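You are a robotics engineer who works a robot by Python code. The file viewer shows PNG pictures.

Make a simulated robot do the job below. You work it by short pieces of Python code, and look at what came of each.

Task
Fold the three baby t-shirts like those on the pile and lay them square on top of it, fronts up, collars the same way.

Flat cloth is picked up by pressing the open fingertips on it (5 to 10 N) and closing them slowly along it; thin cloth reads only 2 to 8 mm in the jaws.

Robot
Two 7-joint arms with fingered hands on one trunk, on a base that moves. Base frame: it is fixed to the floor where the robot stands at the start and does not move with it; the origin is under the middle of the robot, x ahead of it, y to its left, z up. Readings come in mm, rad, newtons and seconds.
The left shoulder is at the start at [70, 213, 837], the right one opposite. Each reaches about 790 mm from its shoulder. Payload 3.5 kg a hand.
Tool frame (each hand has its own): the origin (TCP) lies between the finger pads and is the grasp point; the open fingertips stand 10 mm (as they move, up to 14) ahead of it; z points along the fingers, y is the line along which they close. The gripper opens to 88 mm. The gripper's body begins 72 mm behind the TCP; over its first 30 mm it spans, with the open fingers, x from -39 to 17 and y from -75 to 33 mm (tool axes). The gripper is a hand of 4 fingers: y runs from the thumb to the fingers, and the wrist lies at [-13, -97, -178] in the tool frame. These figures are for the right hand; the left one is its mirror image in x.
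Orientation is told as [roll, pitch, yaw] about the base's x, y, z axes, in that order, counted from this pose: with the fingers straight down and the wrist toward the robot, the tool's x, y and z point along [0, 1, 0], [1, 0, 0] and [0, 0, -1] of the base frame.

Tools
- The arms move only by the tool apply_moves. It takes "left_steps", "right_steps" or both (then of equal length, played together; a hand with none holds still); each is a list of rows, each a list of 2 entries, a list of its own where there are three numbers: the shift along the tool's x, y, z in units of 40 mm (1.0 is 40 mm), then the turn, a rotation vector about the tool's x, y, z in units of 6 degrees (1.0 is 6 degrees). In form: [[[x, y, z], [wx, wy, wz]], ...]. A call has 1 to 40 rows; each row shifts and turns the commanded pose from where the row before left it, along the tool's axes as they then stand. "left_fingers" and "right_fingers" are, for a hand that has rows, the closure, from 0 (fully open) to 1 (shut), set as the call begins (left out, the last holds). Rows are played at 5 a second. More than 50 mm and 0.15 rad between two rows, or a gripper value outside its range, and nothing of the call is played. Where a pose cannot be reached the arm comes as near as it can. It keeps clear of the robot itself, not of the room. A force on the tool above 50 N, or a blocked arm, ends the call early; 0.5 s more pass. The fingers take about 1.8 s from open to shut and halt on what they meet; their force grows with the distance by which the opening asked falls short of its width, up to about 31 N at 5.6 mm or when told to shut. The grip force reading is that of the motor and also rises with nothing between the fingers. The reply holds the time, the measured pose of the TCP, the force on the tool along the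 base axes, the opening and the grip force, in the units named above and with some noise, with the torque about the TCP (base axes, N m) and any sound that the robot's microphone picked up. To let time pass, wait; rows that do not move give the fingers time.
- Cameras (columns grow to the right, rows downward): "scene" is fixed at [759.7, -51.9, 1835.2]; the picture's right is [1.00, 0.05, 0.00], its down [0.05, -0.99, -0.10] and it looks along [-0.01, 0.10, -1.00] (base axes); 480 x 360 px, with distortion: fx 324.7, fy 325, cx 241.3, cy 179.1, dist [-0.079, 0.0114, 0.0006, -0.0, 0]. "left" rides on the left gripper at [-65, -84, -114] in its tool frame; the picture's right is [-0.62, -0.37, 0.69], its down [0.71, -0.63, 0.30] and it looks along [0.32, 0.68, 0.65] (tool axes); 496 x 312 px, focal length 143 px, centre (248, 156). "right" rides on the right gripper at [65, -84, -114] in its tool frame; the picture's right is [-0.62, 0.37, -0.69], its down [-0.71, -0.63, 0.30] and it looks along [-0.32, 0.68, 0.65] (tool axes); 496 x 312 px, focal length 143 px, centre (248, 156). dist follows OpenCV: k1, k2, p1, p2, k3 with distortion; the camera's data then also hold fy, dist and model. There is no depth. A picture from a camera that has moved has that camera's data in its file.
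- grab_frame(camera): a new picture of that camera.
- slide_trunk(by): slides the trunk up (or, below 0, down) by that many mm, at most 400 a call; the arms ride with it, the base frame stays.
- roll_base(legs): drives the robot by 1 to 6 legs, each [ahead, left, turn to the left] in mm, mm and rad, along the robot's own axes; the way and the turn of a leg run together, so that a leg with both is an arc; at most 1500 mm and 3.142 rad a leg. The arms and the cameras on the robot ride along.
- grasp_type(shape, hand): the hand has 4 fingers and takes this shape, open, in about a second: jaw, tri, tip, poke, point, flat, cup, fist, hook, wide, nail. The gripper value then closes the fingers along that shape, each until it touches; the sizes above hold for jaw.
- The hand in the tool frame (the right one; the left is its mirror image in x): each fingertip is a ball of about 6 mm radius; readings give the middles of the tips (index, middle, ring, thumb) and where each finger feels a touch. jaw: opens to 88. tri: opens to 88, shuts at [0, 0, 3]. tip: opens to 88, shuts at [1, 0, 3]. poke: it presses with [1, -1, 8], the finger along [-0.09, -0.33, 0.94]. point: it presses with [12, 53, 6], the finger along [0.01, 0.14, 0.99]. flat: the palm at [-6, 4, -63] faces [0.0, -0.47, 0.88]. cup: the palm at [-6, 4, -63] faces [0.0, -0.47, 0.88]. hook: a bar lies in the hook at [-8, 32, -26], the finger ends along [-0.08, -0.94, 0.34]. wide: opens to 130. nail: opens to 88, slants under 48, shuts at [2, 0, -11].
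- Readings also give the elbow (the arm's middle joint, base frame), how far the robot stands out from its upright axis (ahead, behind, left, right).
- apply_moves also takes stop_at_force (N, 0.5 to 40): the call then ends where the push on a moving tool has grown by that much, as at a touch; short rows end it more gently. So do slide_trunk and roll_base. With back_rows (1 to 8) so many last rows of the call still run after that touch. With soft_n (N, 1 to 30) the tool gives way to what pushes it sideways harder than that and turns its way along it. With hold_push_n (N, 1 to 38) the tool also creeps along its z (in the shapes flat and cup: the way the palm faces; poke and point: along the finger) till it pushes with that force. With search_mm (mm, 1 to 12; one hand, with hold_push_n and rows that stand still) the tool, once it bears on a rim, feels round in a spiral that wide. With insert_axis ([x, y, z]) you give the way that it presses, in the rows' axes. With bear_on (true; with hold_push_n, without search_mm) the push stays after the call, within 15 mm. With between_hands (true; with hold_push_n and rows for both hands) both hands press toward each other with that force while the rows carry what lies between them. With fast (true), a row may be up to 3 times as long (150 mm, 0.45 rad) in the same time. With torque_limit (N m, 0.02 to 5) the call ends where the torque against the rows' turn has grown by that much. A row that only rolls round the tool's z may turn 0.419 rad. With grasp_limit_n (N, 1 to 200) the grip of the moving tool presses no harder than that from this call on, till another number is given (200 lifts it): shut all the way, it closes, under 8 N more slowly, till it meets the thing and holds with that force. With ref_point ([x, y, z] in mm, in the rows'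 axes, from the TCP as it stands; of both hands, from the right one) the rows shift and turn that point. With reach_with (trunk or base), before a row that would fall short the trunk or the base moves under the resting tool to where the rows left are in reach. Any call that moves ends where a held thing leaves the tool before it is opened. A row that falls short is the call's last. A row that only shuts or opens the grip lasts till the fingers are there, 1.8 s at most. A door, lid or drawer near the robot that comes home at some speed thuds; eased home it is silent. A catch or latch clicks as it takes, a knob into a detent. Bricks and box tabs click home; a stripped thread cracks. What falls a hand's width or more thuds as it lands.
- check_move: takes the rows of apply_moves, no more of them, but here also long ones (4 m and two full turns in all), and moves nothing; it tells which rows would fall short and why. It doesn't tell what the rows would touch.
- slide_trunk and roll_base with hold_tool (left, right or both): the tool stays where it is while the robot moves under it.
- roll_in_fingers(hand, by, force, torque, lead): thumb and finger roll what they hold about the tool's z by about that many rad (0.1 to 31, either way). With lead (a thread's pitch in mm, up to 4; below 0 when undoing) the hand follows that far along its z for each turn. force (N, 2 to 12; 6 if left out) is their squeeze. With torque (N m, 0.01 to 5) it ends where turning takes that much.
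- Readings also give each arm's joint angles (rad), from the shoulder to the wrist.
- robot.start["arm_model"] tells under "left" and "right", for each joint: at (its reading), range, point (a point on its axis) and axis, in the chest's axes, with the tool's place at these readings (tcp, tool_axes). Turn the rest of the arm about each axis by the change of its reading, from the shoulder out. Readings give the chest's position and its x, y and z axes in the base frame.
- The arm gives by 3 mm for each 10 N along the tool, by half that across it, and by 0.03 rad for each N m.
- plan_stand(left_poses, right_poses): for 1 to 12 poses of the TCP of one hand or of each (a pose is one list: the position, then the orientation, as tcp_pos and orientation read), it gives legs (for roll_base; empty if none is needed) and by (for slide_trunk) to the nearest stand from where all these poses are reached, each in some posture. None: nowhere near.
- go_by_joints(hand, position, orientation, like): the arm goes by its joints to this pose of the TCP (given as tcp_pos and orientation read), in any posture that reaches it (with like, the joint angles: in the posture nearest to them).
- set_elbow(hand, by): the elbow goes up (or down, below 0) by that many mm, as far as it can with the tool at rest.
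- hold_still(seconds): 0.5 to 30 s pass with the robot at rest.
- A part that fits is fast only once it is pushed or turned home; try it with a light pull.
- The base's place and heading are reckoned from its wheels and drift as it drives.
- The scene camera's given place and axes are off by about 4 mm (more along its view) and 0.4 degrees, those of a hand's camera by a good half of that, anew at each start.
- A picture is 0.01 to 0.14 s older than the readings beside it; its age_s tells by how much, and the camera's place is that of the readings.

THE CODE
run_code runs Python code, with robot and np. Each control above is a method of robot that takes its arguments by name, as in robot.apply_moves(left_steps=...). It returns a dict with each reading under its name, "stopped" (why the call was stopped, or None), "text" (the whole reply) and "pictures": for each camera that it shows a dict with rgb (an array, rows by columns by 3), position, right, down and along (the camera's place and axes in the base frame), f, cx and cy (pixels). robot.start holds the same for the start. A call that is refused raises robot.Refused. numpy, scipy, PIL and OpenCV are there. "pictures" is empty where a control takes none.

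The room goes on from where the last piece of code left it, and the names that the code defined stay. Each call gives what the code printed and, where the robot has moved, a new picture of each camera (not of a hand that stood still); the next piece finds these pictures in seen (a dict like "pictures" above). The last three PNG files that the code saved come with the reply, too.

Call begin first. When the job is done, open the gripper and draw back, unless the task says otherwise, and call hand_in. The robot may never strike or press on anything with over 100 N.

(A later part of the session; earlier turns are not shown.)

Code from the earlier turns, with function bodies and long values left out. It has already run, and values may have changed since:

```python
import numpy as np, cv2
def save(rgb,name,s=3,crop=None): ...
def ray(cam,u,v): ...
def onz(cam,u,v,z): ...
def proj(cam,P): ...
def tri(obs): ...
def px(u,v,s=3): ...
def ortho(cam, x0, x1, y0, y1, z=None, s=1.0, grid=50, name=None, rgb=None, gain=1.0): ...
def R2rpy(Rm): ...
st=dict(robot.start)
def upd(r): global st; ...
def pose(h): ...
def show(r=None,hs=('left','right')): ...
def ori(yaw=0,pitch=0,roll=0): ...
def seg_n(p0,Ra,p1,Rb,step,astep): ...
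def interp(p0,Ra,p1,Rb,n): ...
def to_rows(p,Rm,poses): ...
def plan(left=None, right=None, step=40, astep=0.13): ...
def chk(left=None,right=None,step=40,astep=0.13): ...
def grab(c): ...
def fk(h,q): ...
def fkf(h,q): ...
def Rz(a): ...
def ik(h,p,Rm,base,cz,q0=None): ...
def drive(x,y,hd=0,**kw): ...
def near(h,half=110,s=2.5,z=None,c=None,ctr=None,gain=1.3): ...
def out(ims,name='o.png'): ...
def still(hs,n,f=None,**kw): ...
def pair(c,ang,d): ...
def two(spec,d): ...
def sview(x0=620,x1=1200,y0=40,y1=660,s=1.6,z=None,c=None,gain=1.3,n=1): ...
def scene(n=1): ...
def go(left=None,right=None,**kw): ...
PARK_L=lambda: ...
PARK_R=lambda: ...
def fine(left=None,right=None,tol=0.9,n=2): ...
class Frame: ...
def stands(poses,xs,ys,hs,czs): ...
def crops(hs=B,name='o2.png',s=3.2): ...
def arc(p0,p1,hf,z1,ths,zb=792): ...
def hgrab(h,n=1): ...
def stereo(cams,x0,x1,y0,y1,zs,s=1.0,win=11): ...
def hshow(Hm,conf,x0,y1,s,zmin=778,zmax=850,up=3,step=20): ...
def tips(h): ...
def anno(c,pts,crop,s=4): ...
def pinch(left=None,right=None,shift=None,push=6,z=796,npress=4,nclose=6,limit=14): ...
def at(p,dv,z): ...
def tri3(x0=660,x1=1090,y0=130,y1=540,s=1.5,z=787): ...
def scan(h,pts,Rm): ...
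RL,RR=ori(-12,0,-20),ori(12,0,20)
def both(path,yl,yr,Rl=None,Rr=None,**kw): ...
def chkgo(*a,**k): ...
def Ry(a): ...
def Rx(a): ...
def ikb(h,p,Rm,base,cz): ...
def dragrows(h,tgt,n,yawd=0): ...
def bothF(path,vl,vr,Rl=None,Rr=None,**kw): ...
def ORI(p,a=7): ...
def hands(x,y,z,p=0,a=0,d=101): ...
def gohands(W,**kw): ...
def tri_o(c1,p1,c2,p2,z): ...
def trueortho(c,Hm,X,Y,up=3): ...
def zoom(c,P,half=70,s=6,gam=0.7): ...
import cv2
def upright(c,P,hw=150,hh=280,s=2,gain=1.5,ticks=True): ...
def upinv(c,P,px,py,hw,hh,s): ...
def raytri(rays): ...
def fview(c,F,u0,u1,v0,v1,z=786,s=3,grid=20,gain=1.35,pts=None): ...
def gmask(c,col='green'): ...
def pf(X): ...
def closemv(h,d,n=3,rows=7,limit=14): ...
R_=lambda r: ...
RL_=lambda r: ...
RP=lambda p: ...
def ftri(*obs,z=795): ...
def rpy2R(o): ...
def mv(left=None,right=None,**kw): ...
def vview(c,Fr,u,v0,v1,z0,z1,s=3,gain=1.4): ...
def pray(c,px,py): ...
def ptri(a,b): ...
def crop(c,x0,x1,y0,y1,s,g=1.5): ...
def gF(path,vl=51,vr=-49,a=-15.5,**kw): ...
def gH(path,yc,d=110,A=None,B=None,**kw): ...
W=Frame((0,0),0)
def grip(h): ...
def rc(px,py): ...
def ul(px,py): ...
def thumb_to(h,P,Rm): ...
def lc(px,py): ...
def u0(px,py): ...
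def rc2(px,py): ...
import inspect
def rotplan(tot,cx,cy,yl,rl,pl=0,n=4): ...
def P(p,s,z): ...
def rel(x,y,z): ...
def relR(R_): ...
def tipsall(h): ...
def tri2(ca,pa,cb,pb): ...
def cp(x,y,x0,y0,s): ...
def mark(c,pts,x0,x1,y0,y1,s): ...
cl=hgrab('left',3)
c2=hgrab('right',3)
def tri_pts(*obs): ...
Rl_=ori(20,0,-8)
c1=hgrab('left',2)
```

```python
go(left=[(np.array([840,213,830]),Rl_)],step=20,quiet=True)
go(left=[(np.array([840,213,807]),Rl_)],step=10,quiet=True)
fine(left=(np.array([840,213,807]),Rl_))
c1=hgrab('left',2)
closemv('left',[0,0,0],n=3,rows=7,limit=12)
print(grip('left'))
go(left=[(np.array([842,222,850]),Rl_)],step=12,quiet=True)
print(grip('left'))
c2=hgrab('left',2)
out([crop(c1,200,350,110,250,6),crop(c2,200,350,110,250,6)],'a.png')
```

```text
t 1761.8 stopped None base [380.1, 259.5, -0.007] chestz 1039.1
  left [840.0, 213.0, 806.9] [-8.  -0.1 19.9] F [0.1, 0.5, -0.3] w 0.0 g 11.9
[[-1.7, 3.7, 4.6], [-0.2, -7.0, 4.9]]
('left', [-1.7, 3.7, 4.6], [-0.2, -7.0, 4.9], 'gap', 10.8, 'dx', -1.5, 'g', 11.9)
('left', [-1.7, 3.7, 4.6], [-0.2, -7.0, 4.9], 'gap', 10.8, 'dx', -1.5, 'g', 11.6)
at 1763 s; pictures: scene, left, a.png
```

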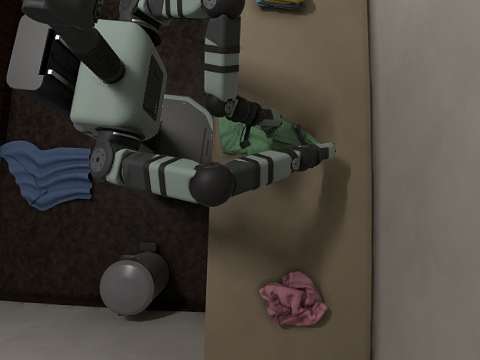

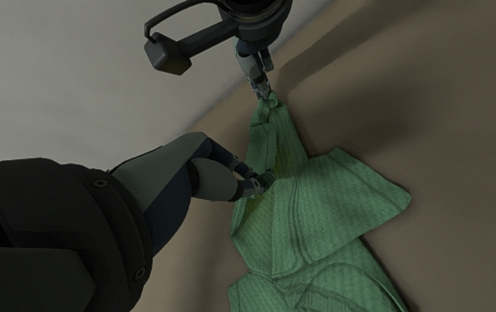

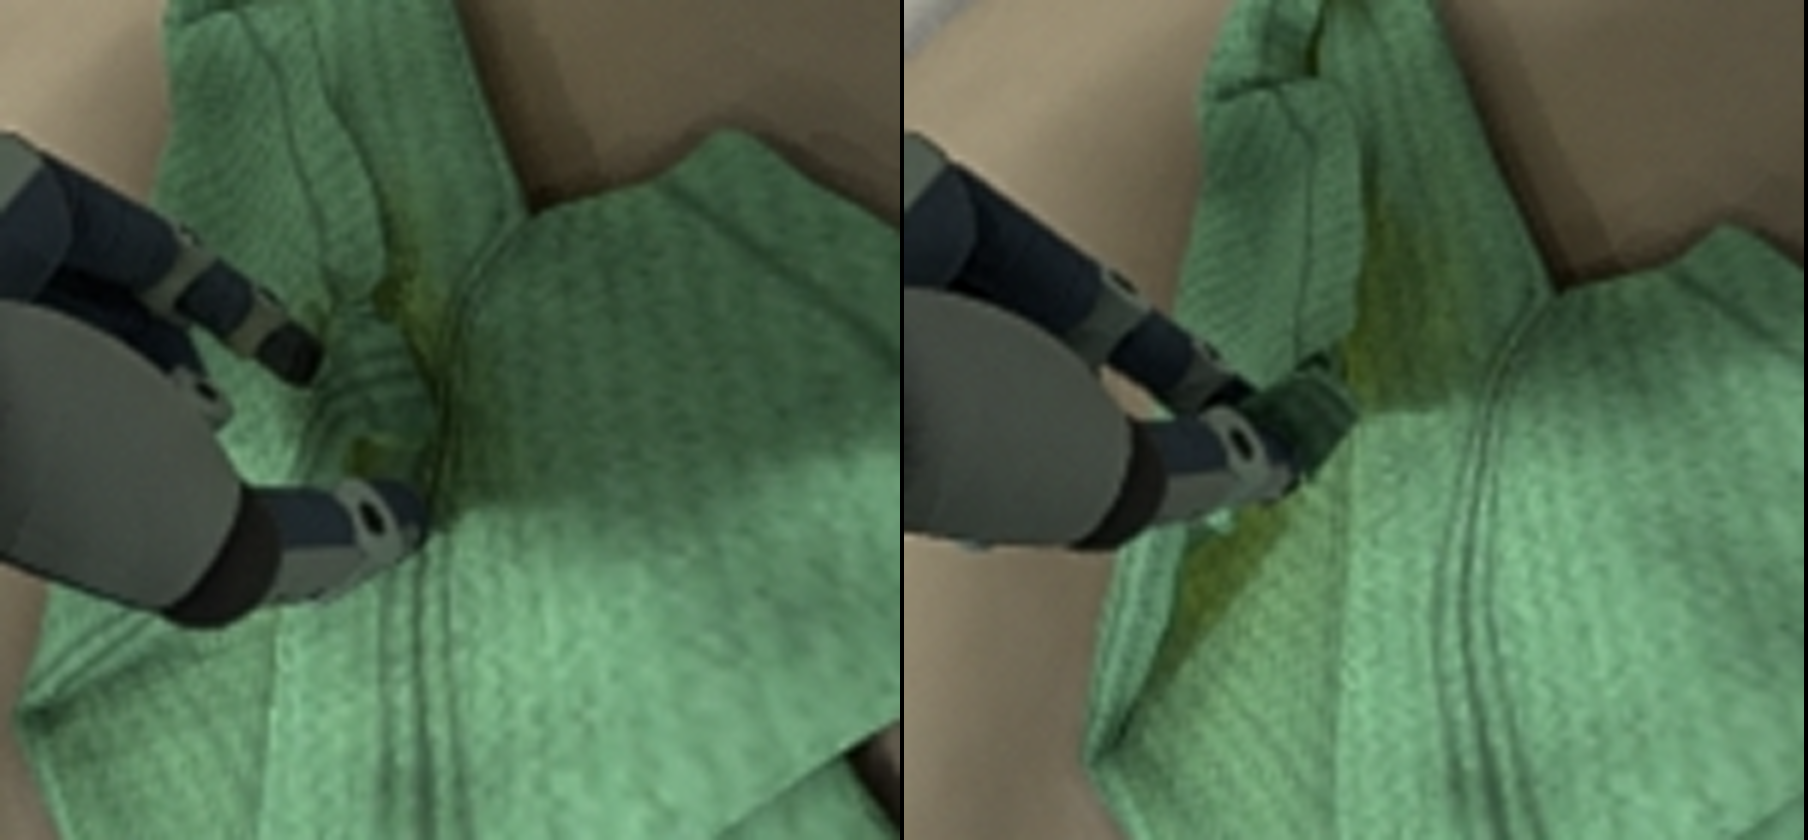

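```python
Lw=[(np.array([845,290,920]),ori(-5,0,-8)),(np.array([835,345,980]),ori(-40,0,-8)),(np.array([825,368,1005]),ori(-65,0,-8))]
Rw=[(np.array([960,185,900]),ori(10,0,15)),(np.array([890,165,970]),ori(8,0,20)),(np.array([825,158,1005]),ori(6,0,22))]
print(chk(left=Lw,right=Rw)['text'][:150])
go(left=Lw,right=Rw,step=18,quiet=True)
upd(robot.slide_trunk(by=200)); show()
print(grip('left'),st['right_fingertips'])
cl=hgrab('left',2); cr=hgrab('right',2)
out([cv2.resize(cl['rgb'],None,fx=2,fy=2,interpolation=cv2.INTER_CUBIC),cv2.resize(cr['rgb'],None,fx=2,fy=2,interpolation=cv2.INTER_CUBIC)],'b.png')
```

```text
every row is in reach
left fingertips at the last pose, as now bent (base frame): [[826.0, 364.0, 1001.0], [837.0, 375.0, 1053.0], [850.0, 383.0, 1057
t 1773.7 stopped None base [380.1, 259.5, -0.007] chestz 1239.4
  left [825.9, 366.4, 1204.6] [ -8.1   0.2 -64.6] F [0.3, 0.2, 0.3] w 0.0 g 12.3
  right [827.0, 160.4, 1202.9] [21.7  0.2  6.2] F [-0.8, 0.4, 0.2] w 0.0 g 13.8
('left', [-1.7, 3.7, 4.6], [-0.4, -6.1, 2.7], 'gap', 10.1, 'dx', -1.3, 'g', 12.3) [[6.2, 2.0, 2.8], [-11.2, 2.8, 4.9], [-20.1, -3.7, -55.4], [-2.5, -5.8, 2.9]]
at 1774 s; pictures: scene, right, left, b.png
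```

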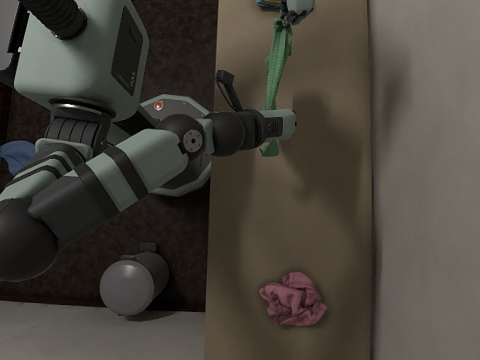

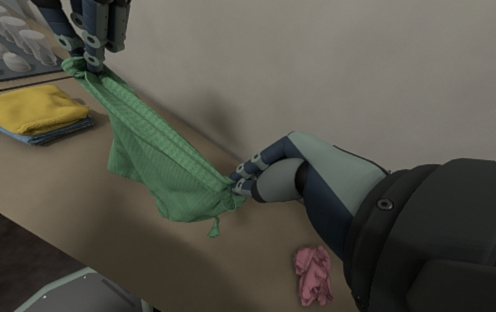

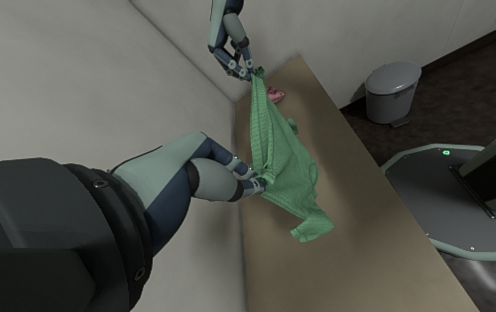

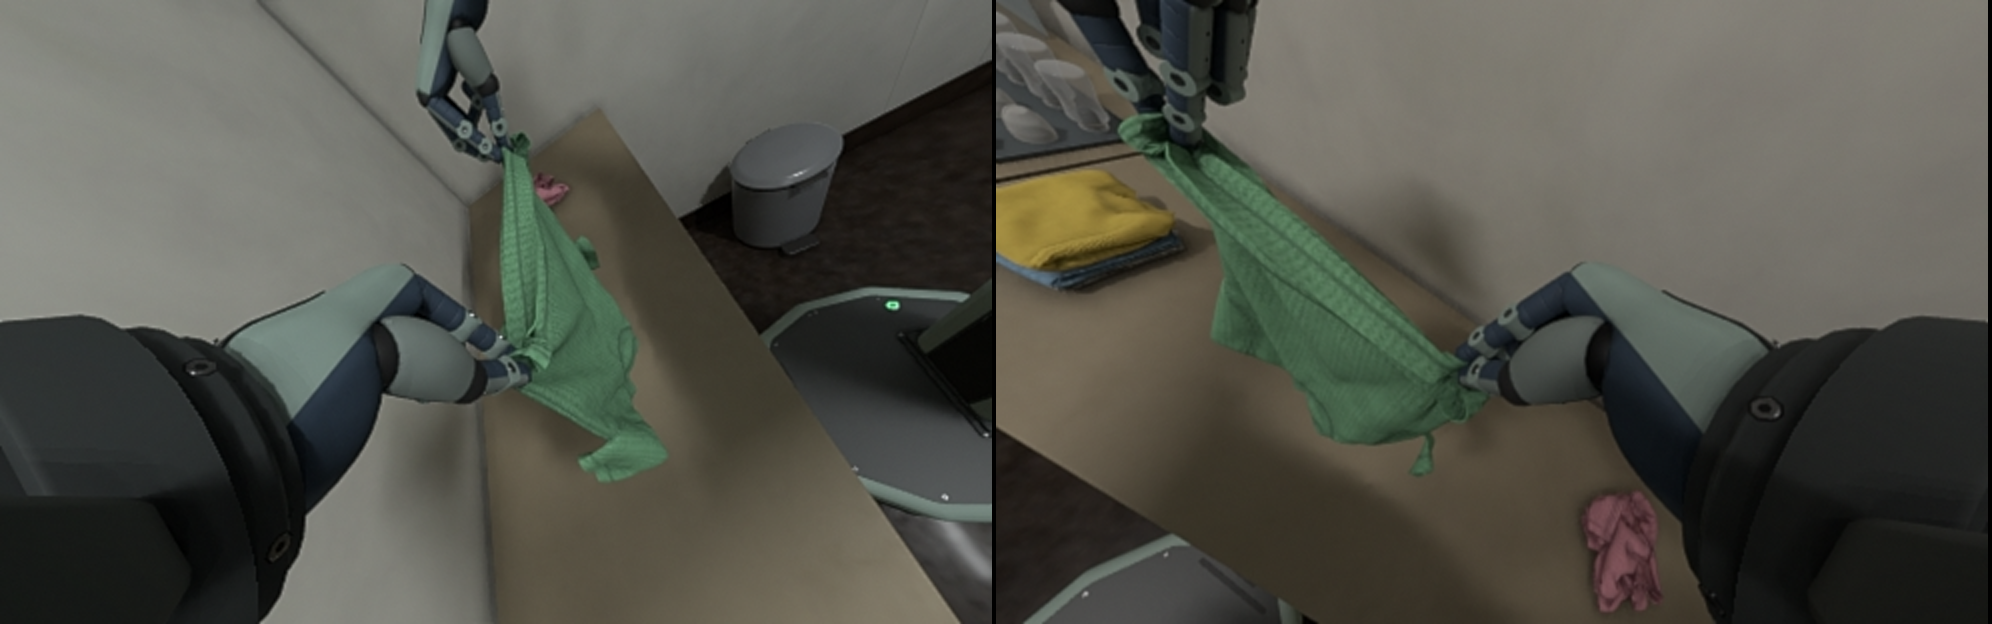

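```python
def lay_edge(A,B,half,yc=325,xl=0,xr=0):
    bx,by,bh=st['robot x, y, heading']
    drive(180,yc,0)
    upd(robot.slide_trunk(by=-200))
    P_=[(630,960),(695,878),(785,830)]
    go(left=[(np.array([x+xl*k,yc+half,z]),A) for (x,z),k in zip(P_,(0,.6,1))],right=[(np.array([x+xr*k,yc-half,z]),B) for (x,z),k in zip(P_,(0,.6,1))],step=20,quiet=True)
    drive(355,yc,0); show()
A=ori(-65,0,-8); B=ori(6,0,22)
go(left=[(rel(437,108,1205),A)],right=[(rel(437,-108,1205),B)],step=20,quiet=True)
lay_edge(A,B,108)
print(grip('left'),st['right_fingertips'])
sc3=scene(3)
out([sview(600,1100,60,580,2.5,785,c=sc3)],'a.png')
cl=hgrab('left',2); cr=hgrab('right',2)
out([cv2.resize(cl['rgb'],None,fx=2,fy=2,interpolation=cv2.INTER_CUBIC),cv2.resize(cr['rgb'],None,fx=2,fy=2,interpolation=cv2.INTER_CUBIC)],'b.png')
```

```text
base [178.5, 322.3, -0.006] None
base [357.0, 322.6, -0.007] None
t 1786.4 stopped None base [357.0, 322.6, -0.007] chestz 1041.0
  left [963.5, 438.8, 827.3] [ -8.   -0.2 -65. ] F [-0.2, -0.7, -0.6] w 0.0 g 12.2
  right [964.1, 219.7, 828.5] [22.2 -0.1  6.2] F [0.1, 1.3, 0.4] w 0.0 g 14.2
('left', [-1.7, 3.7, 4.6], [-0.4, -6.1, 2.7], 'gap', 10.1, 'dx', -1.3, 'g', 12.2) [[6.2, 2.0, 2.8], [-11.2, 2.8, 4.9], [-20.1, -3.7, -55.4], [-2.5, -5.8, 2.9]]
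at 1787 s; pictures: scene, right, left, a.png, b.png
```

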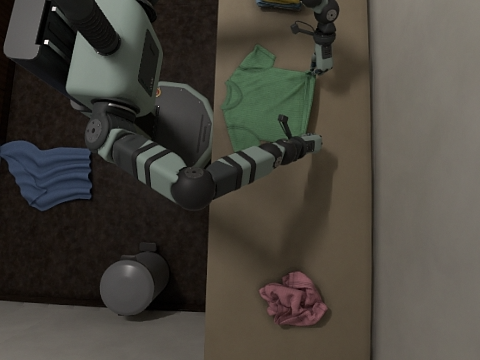

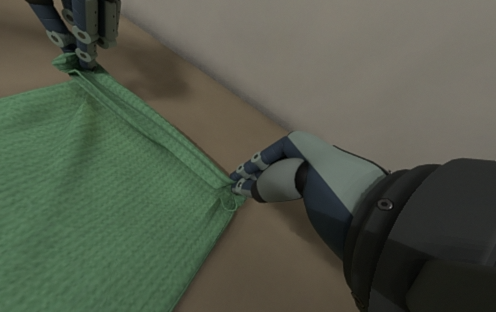

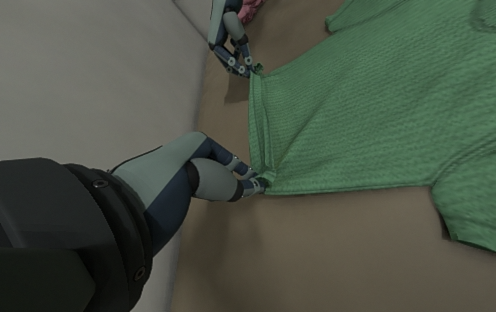

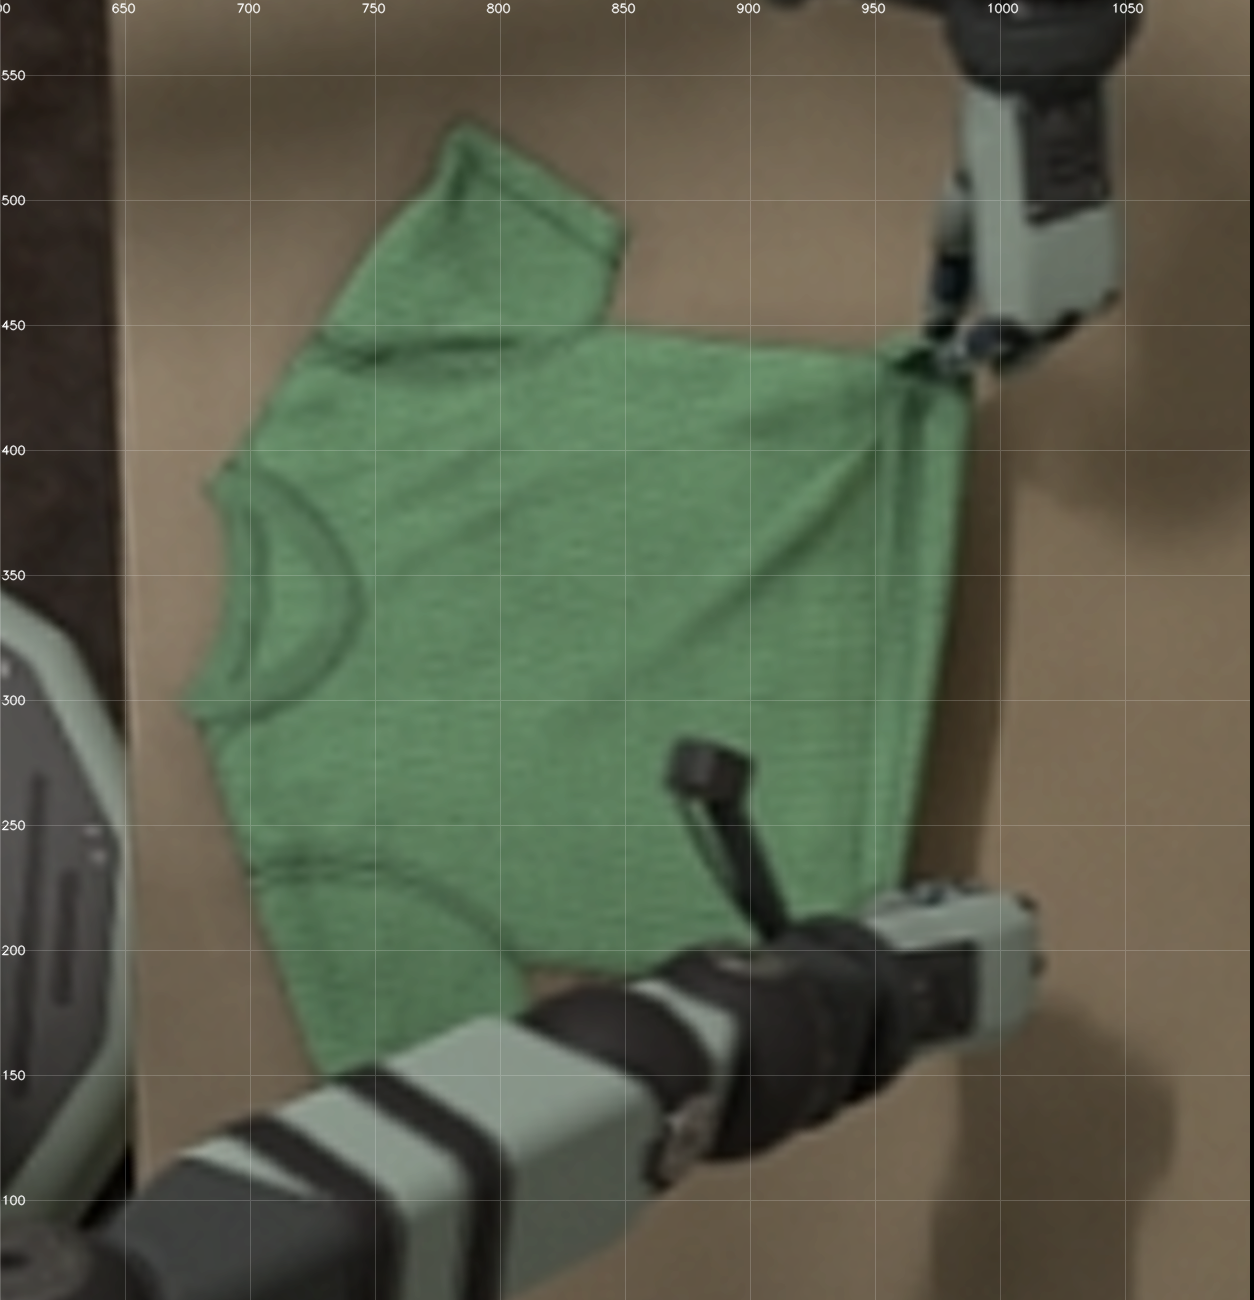

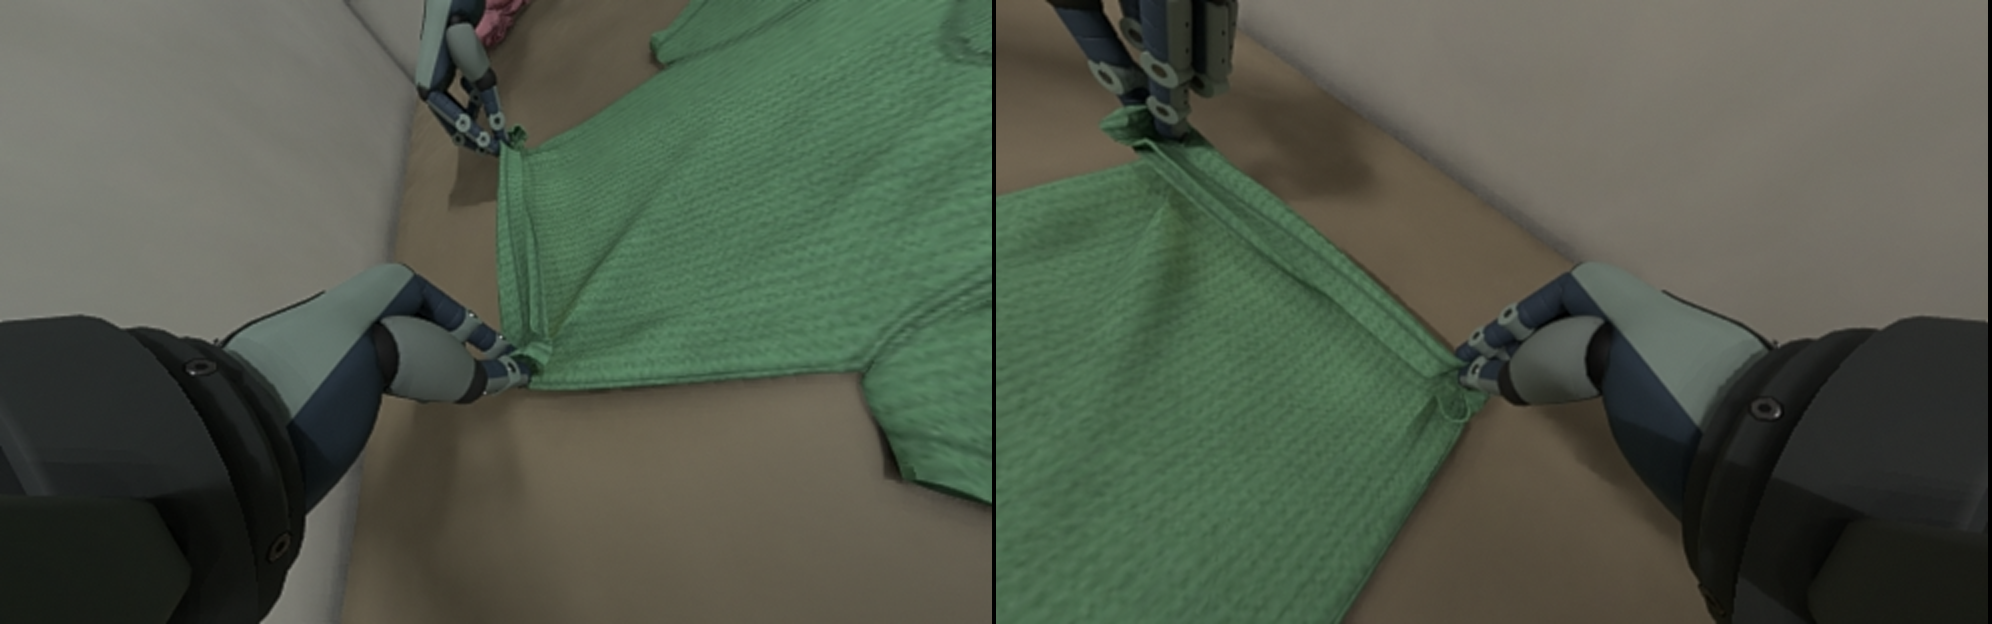

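```python
A2=Ry(15)@A; B2=Ry(15)@B
go(left=[(np.array([972,440,820]),A2),(np.array([980,441,803]),A2)],right=[(np.array([992,222,820]),B2),(np.array([1000,222,803]),B2)],step=12,quiet=True)
still(('left','right'),6,f=0.6)
go(left=[(np.array([1000,450,830]),A2),(np.array([985,500,900]),A)],right=[(np.array([1018,212,830]),B2),(np.array([980,140,900]),B)],step=16,quiet=True)
upd(robot.grasp_type(shape='tip',hand='right'))
go(left=[(np.array([860,500,900]),RL)],right=[(np.array([880,60,900]),ori(30,0,20))],step=35,quiet=True,rf=0.62)
sc3=scene(3)
out([sview(600,1100,60,580,2.5,785,c=sc3)],'a.png')
cl=hgrab('left',2); cr=hgrab('right',2)
out([fview(cl,W,640,1060,100,560,z=786,s=2.3),fview(cr,W,640,1060,100,560,z=786,s=2.3)],'b.png')
```

```text
NOT MOVED: left hand would fall short: row 1 (row 1: the arm is stretched; short by 28.0 mm and 0.0 rad; another posture of the arm reaches the last pose; with reach_with the robot looks for a place from which the rows are in reach)
left fingertips at the last pose, as now bent (base frame): [[993.0, 476.0, 898.0], [993.0, 506.0, 939.0], [1005.0, 515.0, 944.0], [972.0, 520.0, 898.0]]
right fingertips at the last pose, as now bent (base frame): [[1003.0, 152.0, 899.0], [1004.0, 138.0, 894.0], [978.0, 104.0, 934.0], [955.0, 140.0, 897.0]]
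Traceback (most recent call last):
  File "code344", line 4, in <module>
    go(left=[(np.array([1000,450,830]),A2),(np.array([985,500,900]),A)],right=[(np.array([1018,212,830]),B2),(np.array([980,140,900]),B)],step=16,quiet=True)
    ~~^^^^^^^^^^^^^^^^^^^^^^^^^^^^^^^^^^^^^^^^^^^^^^^^^^^^^^^^^^^^^^^^^^^^^^^^^^^^^^^^^^^^^^^^^^^^^^^^^^^^^^^^^^^^^^^^^^^^^^^^^^^^^^^^^^^^^^^^^^^^^^^^^^^^^^^
  File "code23", line 3, in go
    def go(left=None,right=None,**kw): return _go(left,right,**kw)
                                              ~~~^^^^^^^^^^^^^^^^^
  File "code18", line 12, in go
    if not c.startswith('every'): print('NOT MOVED:',c); raise RuntimeError('unreachable')
                                                         ^^^^^^^^^^^^^^^^^^^^^^^^^^^^^^^^^
RuntimeError: unreachable
at 1791 s; pictures: scene, right, left
```

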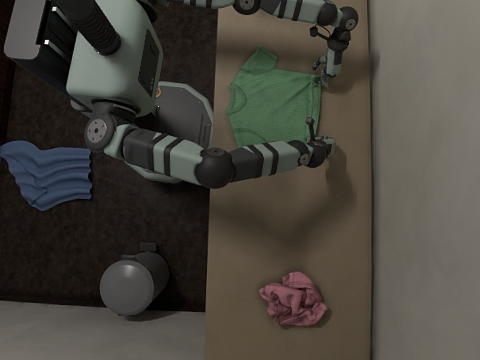

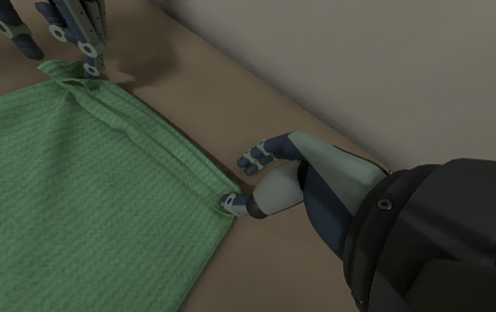

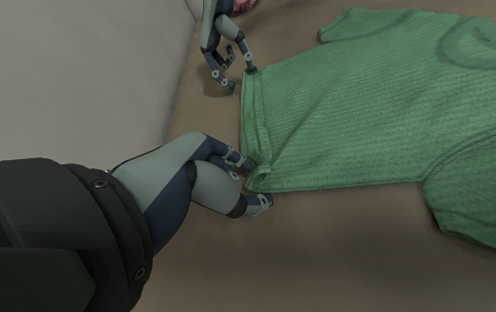

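```python
go(left=[(np.array([982,445,835]),A),(np.array([960,500,900]),A)],right=[(np.array([1005,216,835]),B),(np.array([980,140,900]),B)],step=16,quiet=True)
upd(robot.grasp_type(shape='tip',hand='right'))
go(left=[(np.array([930,470,890]),ori(-25,0,-20))],right=[(np.array([940,150,890]),ori(30,0,20))],step=35,quiet=True,rf=0.62)
sc3=scene(3)
out([sview(600,1100,60,580,2.5,785,c=sc3)],'a.png')
cl=hgrab('left',2); cr=hgrab('right',2)
out([fview(cl,W,840,1060,170,490,z=786,s=4),fview(cr,W,840,1060,170,490,z=786,s=4)],'b.png')
```

```text
at 1797 s; pictures: scene, right, left, a.png, b.png
```

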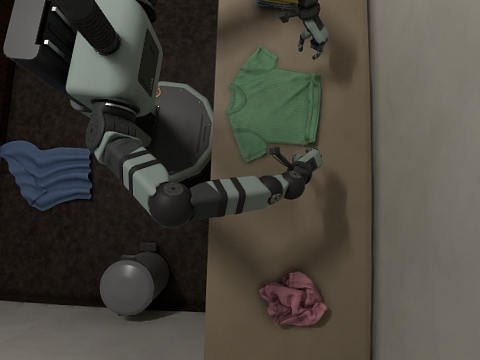

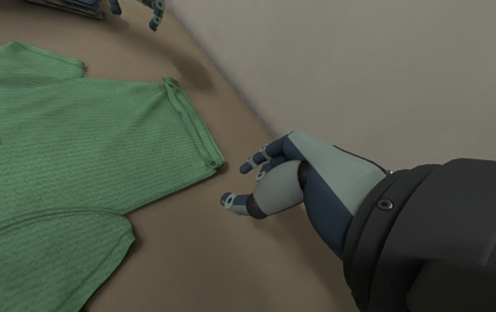

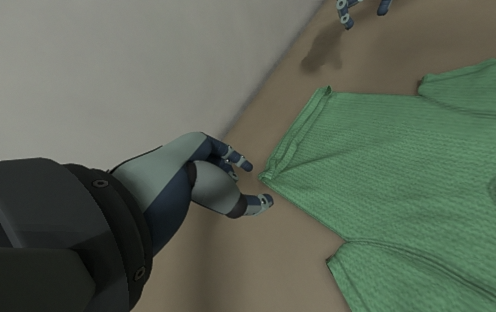

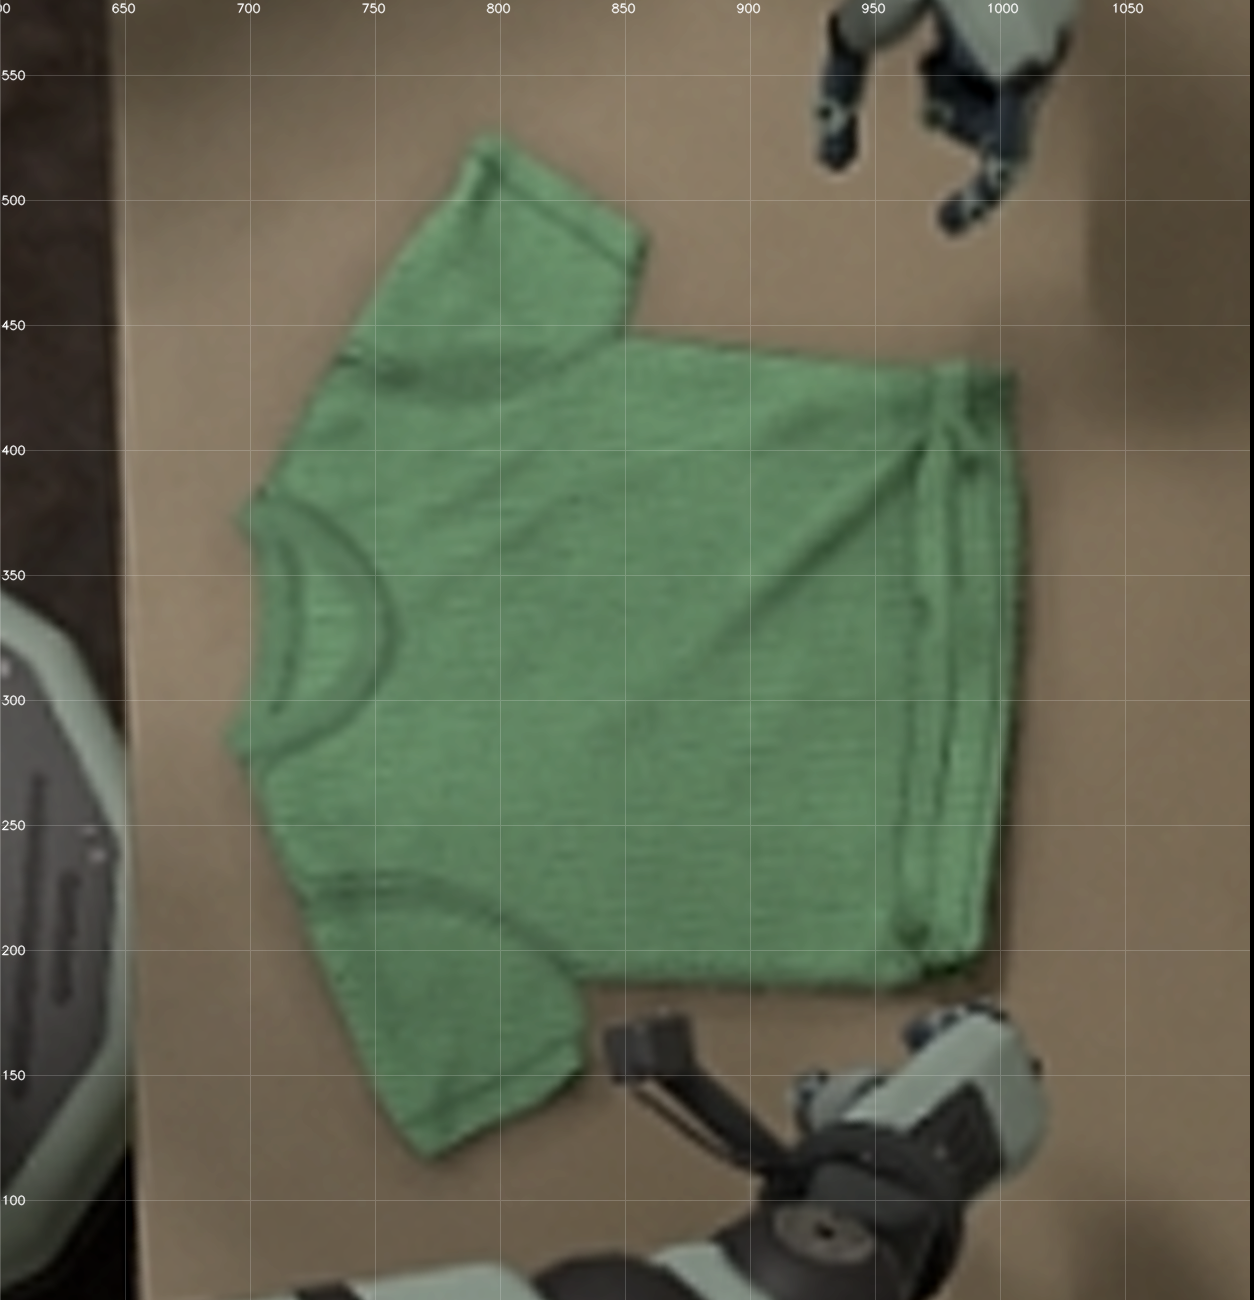

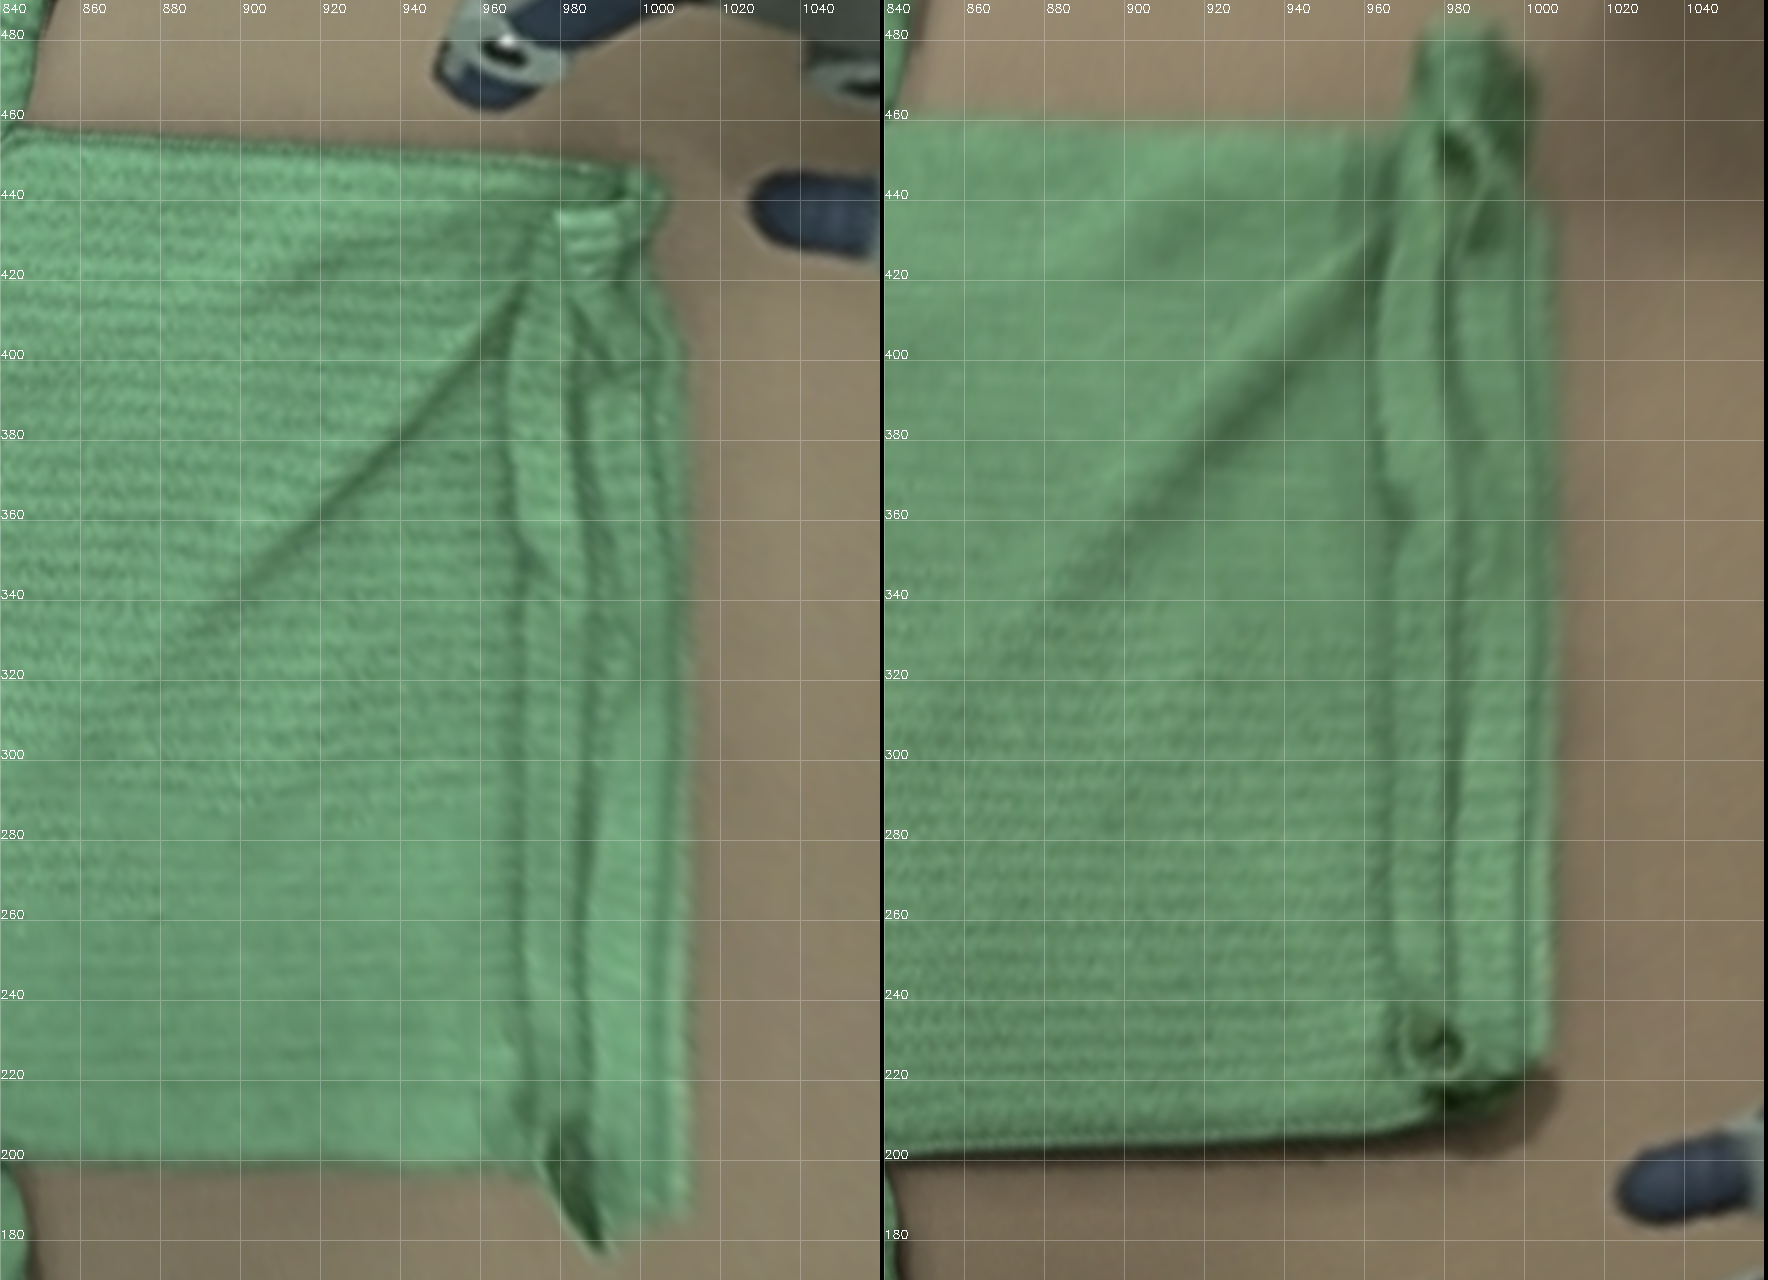

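```python
Al=Ry(-20)@ori(-5,0,-12); Ar=Ry(-20)@ori(5,0,12)
def tw(h,pts,Rm): return [thumb_to(h,P_,Rm) for P_ in pts]
go(left=tw('left',[(945,405,830),(945,405,792)],Al),right=tw('right',[(945,238,830),(945,238,792)],Ar),step=18,quiet=True)
print(tips('left'),tips('right'))
go(left=tw('left',[(990,412,792),(1045,420,792)],Al),right=tw('right',[(990,232,792),(1045,224,792)],Ar),step=10,quiet=True); show()
go(left=tw('left',[(1048,420,830),(960,470,890)],Al),right=tw('right',[(1048,224,830),(960,170,890)],Ar),step=25,quiet=True)
cl=hgrab('left',2); cr=hgrab('right',2)
out([fview(cl,W,860,1080,170,490,z=786,s=4),fview(cr,W,860,1080,170,490,z=786,s=4)],'b.png')
```

```text
[[990.64888797 400.45069185 807.34383624]
 [945.21127383 404.65531422 792.09770977]] [[989.77392515 241.63280216 807.83094518]
 [945.94610009 238.03320763 793.29049576]]
t 1801.8 stopped None base [357.0, 322.6, -0.007] chestz 1041.8
  left [1067.2, 418.1, 802.0] [-10.5 -19.7  -5.3] F [0.5, -0.5, 0.1] w 36.1 g 0.0
  right [1067.5, 224.4, 800.3] [ 10.1 -20.1   5.3] F [0.5, -0.8, -0.2] w 34.0 g 0.1
at 1804 s; pictures: scene, right, left, b.png
```

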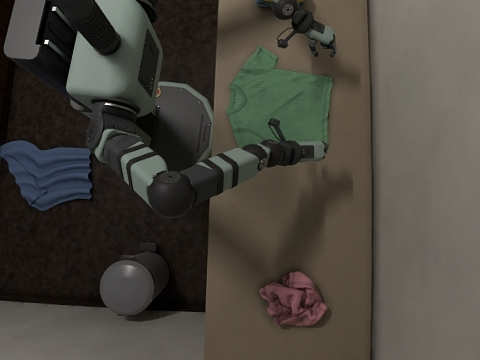

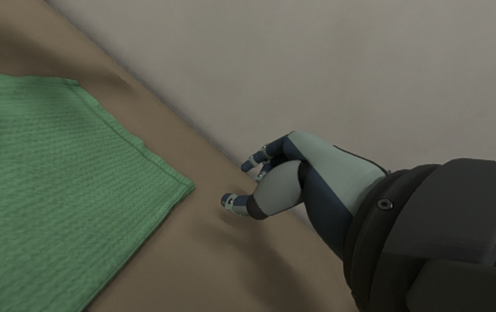

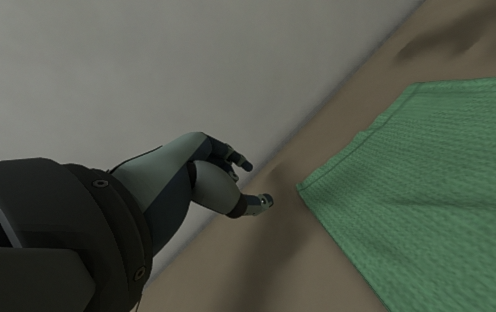

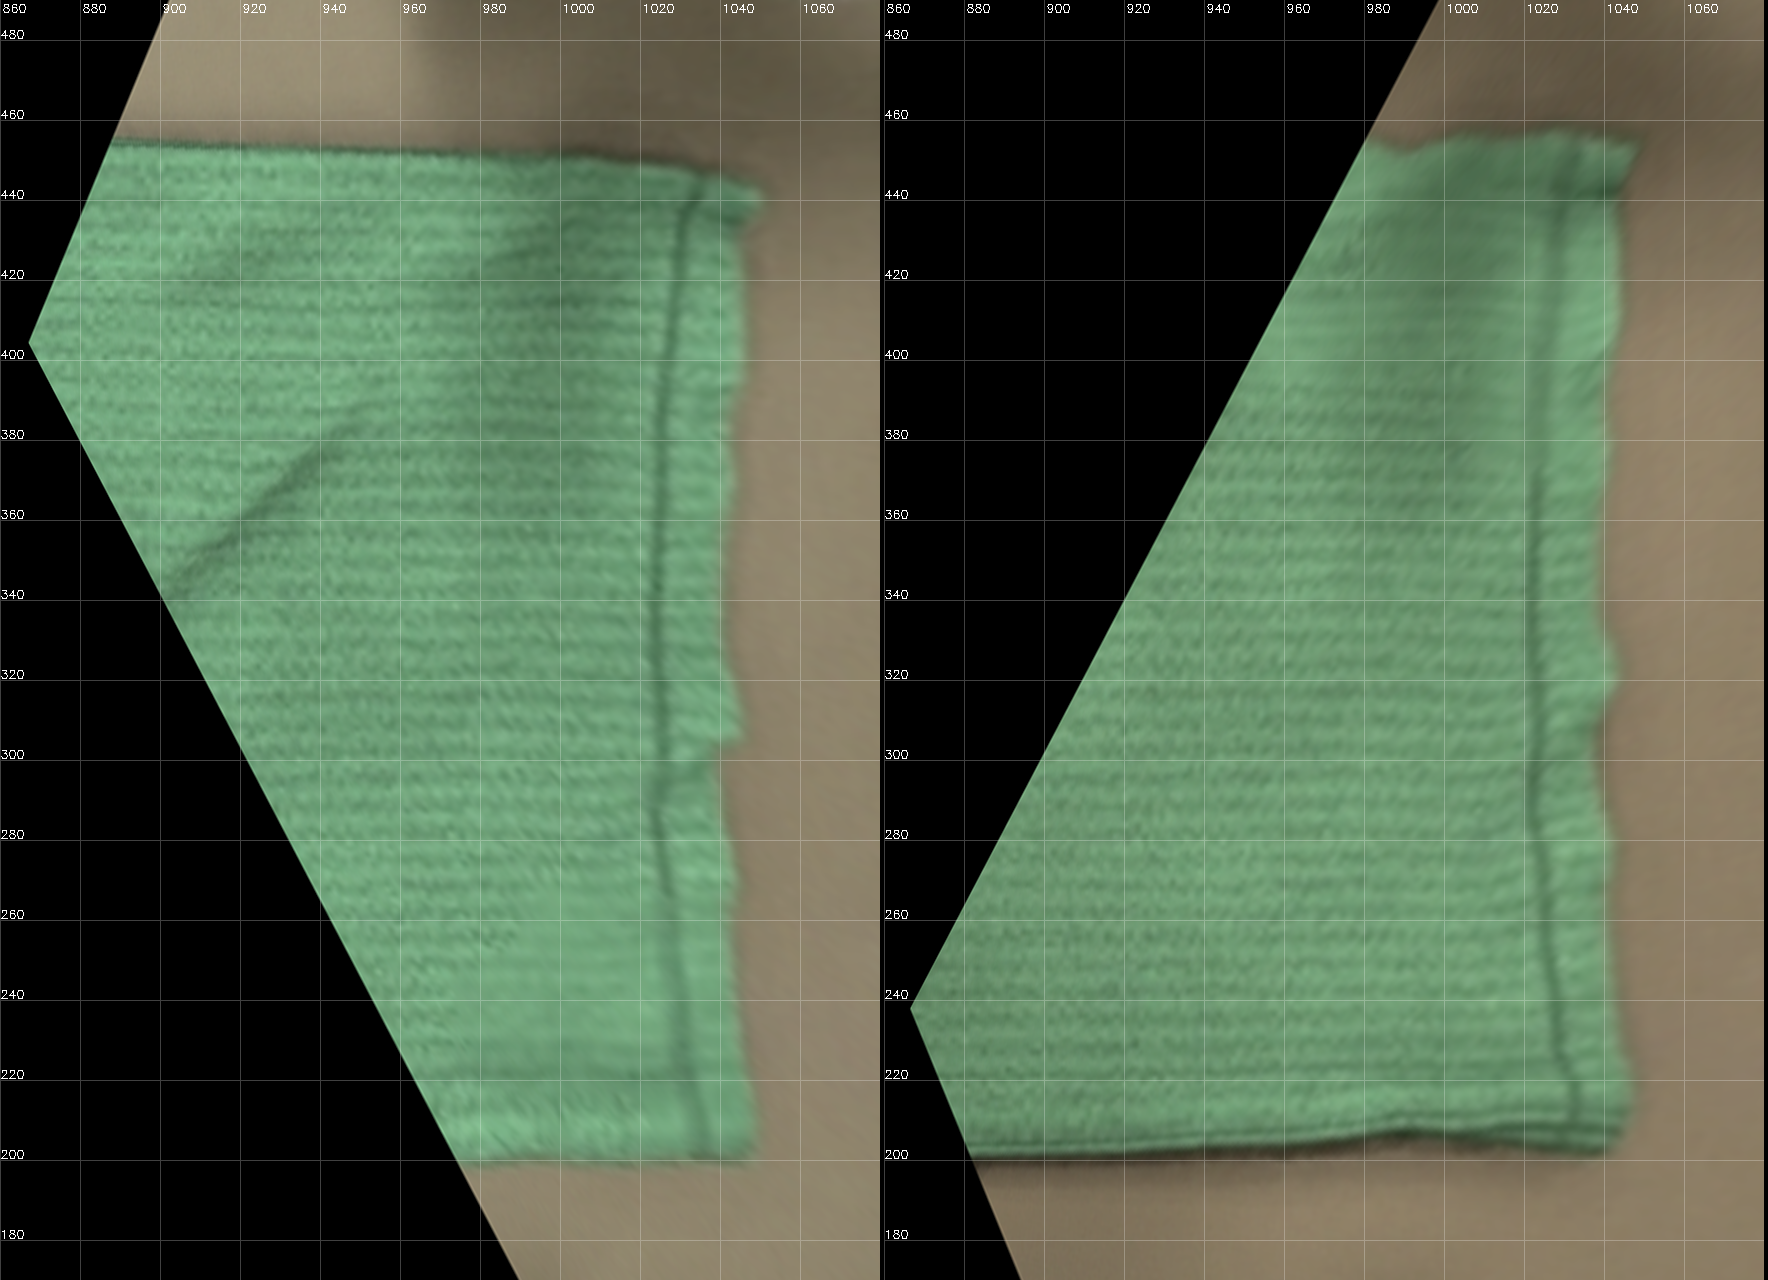

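```python
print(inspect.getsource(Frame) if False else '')
F=Frame((680,338),-2)
b=F(-295,45,0)
go(left=[(rel(470,170,920),RL)],right=[(rel(500,-120,920),RR)],step=40,quiet=True)
drive(b[0],b[1],8)
go(left=[(F(130,185,860),ori(-14,0,-5))],right=[(F(250,-20,900),ori(45,0,10))],step=35,quiet=True)
go(right=[(F(345,105,850),ori(86,0,0))],step=30,quiet=True,rf=0.74)
cl=hgrab('left',2); cr=hgrab('right',2)
out([fview(cl,F,-10,400,-230,230,z=786,s=2.4,pts=tips('left')),fview(cr,F,-10,400,-230,230,z=786,s=2.4,pts=tips('right'))],'a.png'); show()
```

```text
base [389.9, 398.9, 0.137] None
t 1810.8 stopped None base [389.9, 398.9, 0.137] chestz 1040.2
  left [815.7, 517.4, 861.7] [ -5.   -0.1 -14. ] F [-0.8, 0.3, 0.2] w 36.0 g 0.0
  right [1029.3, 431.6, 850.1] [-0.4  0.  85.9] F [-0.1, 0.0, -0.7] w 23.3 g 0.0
at 1811 s; pictures: scene, right, left, a.png
```

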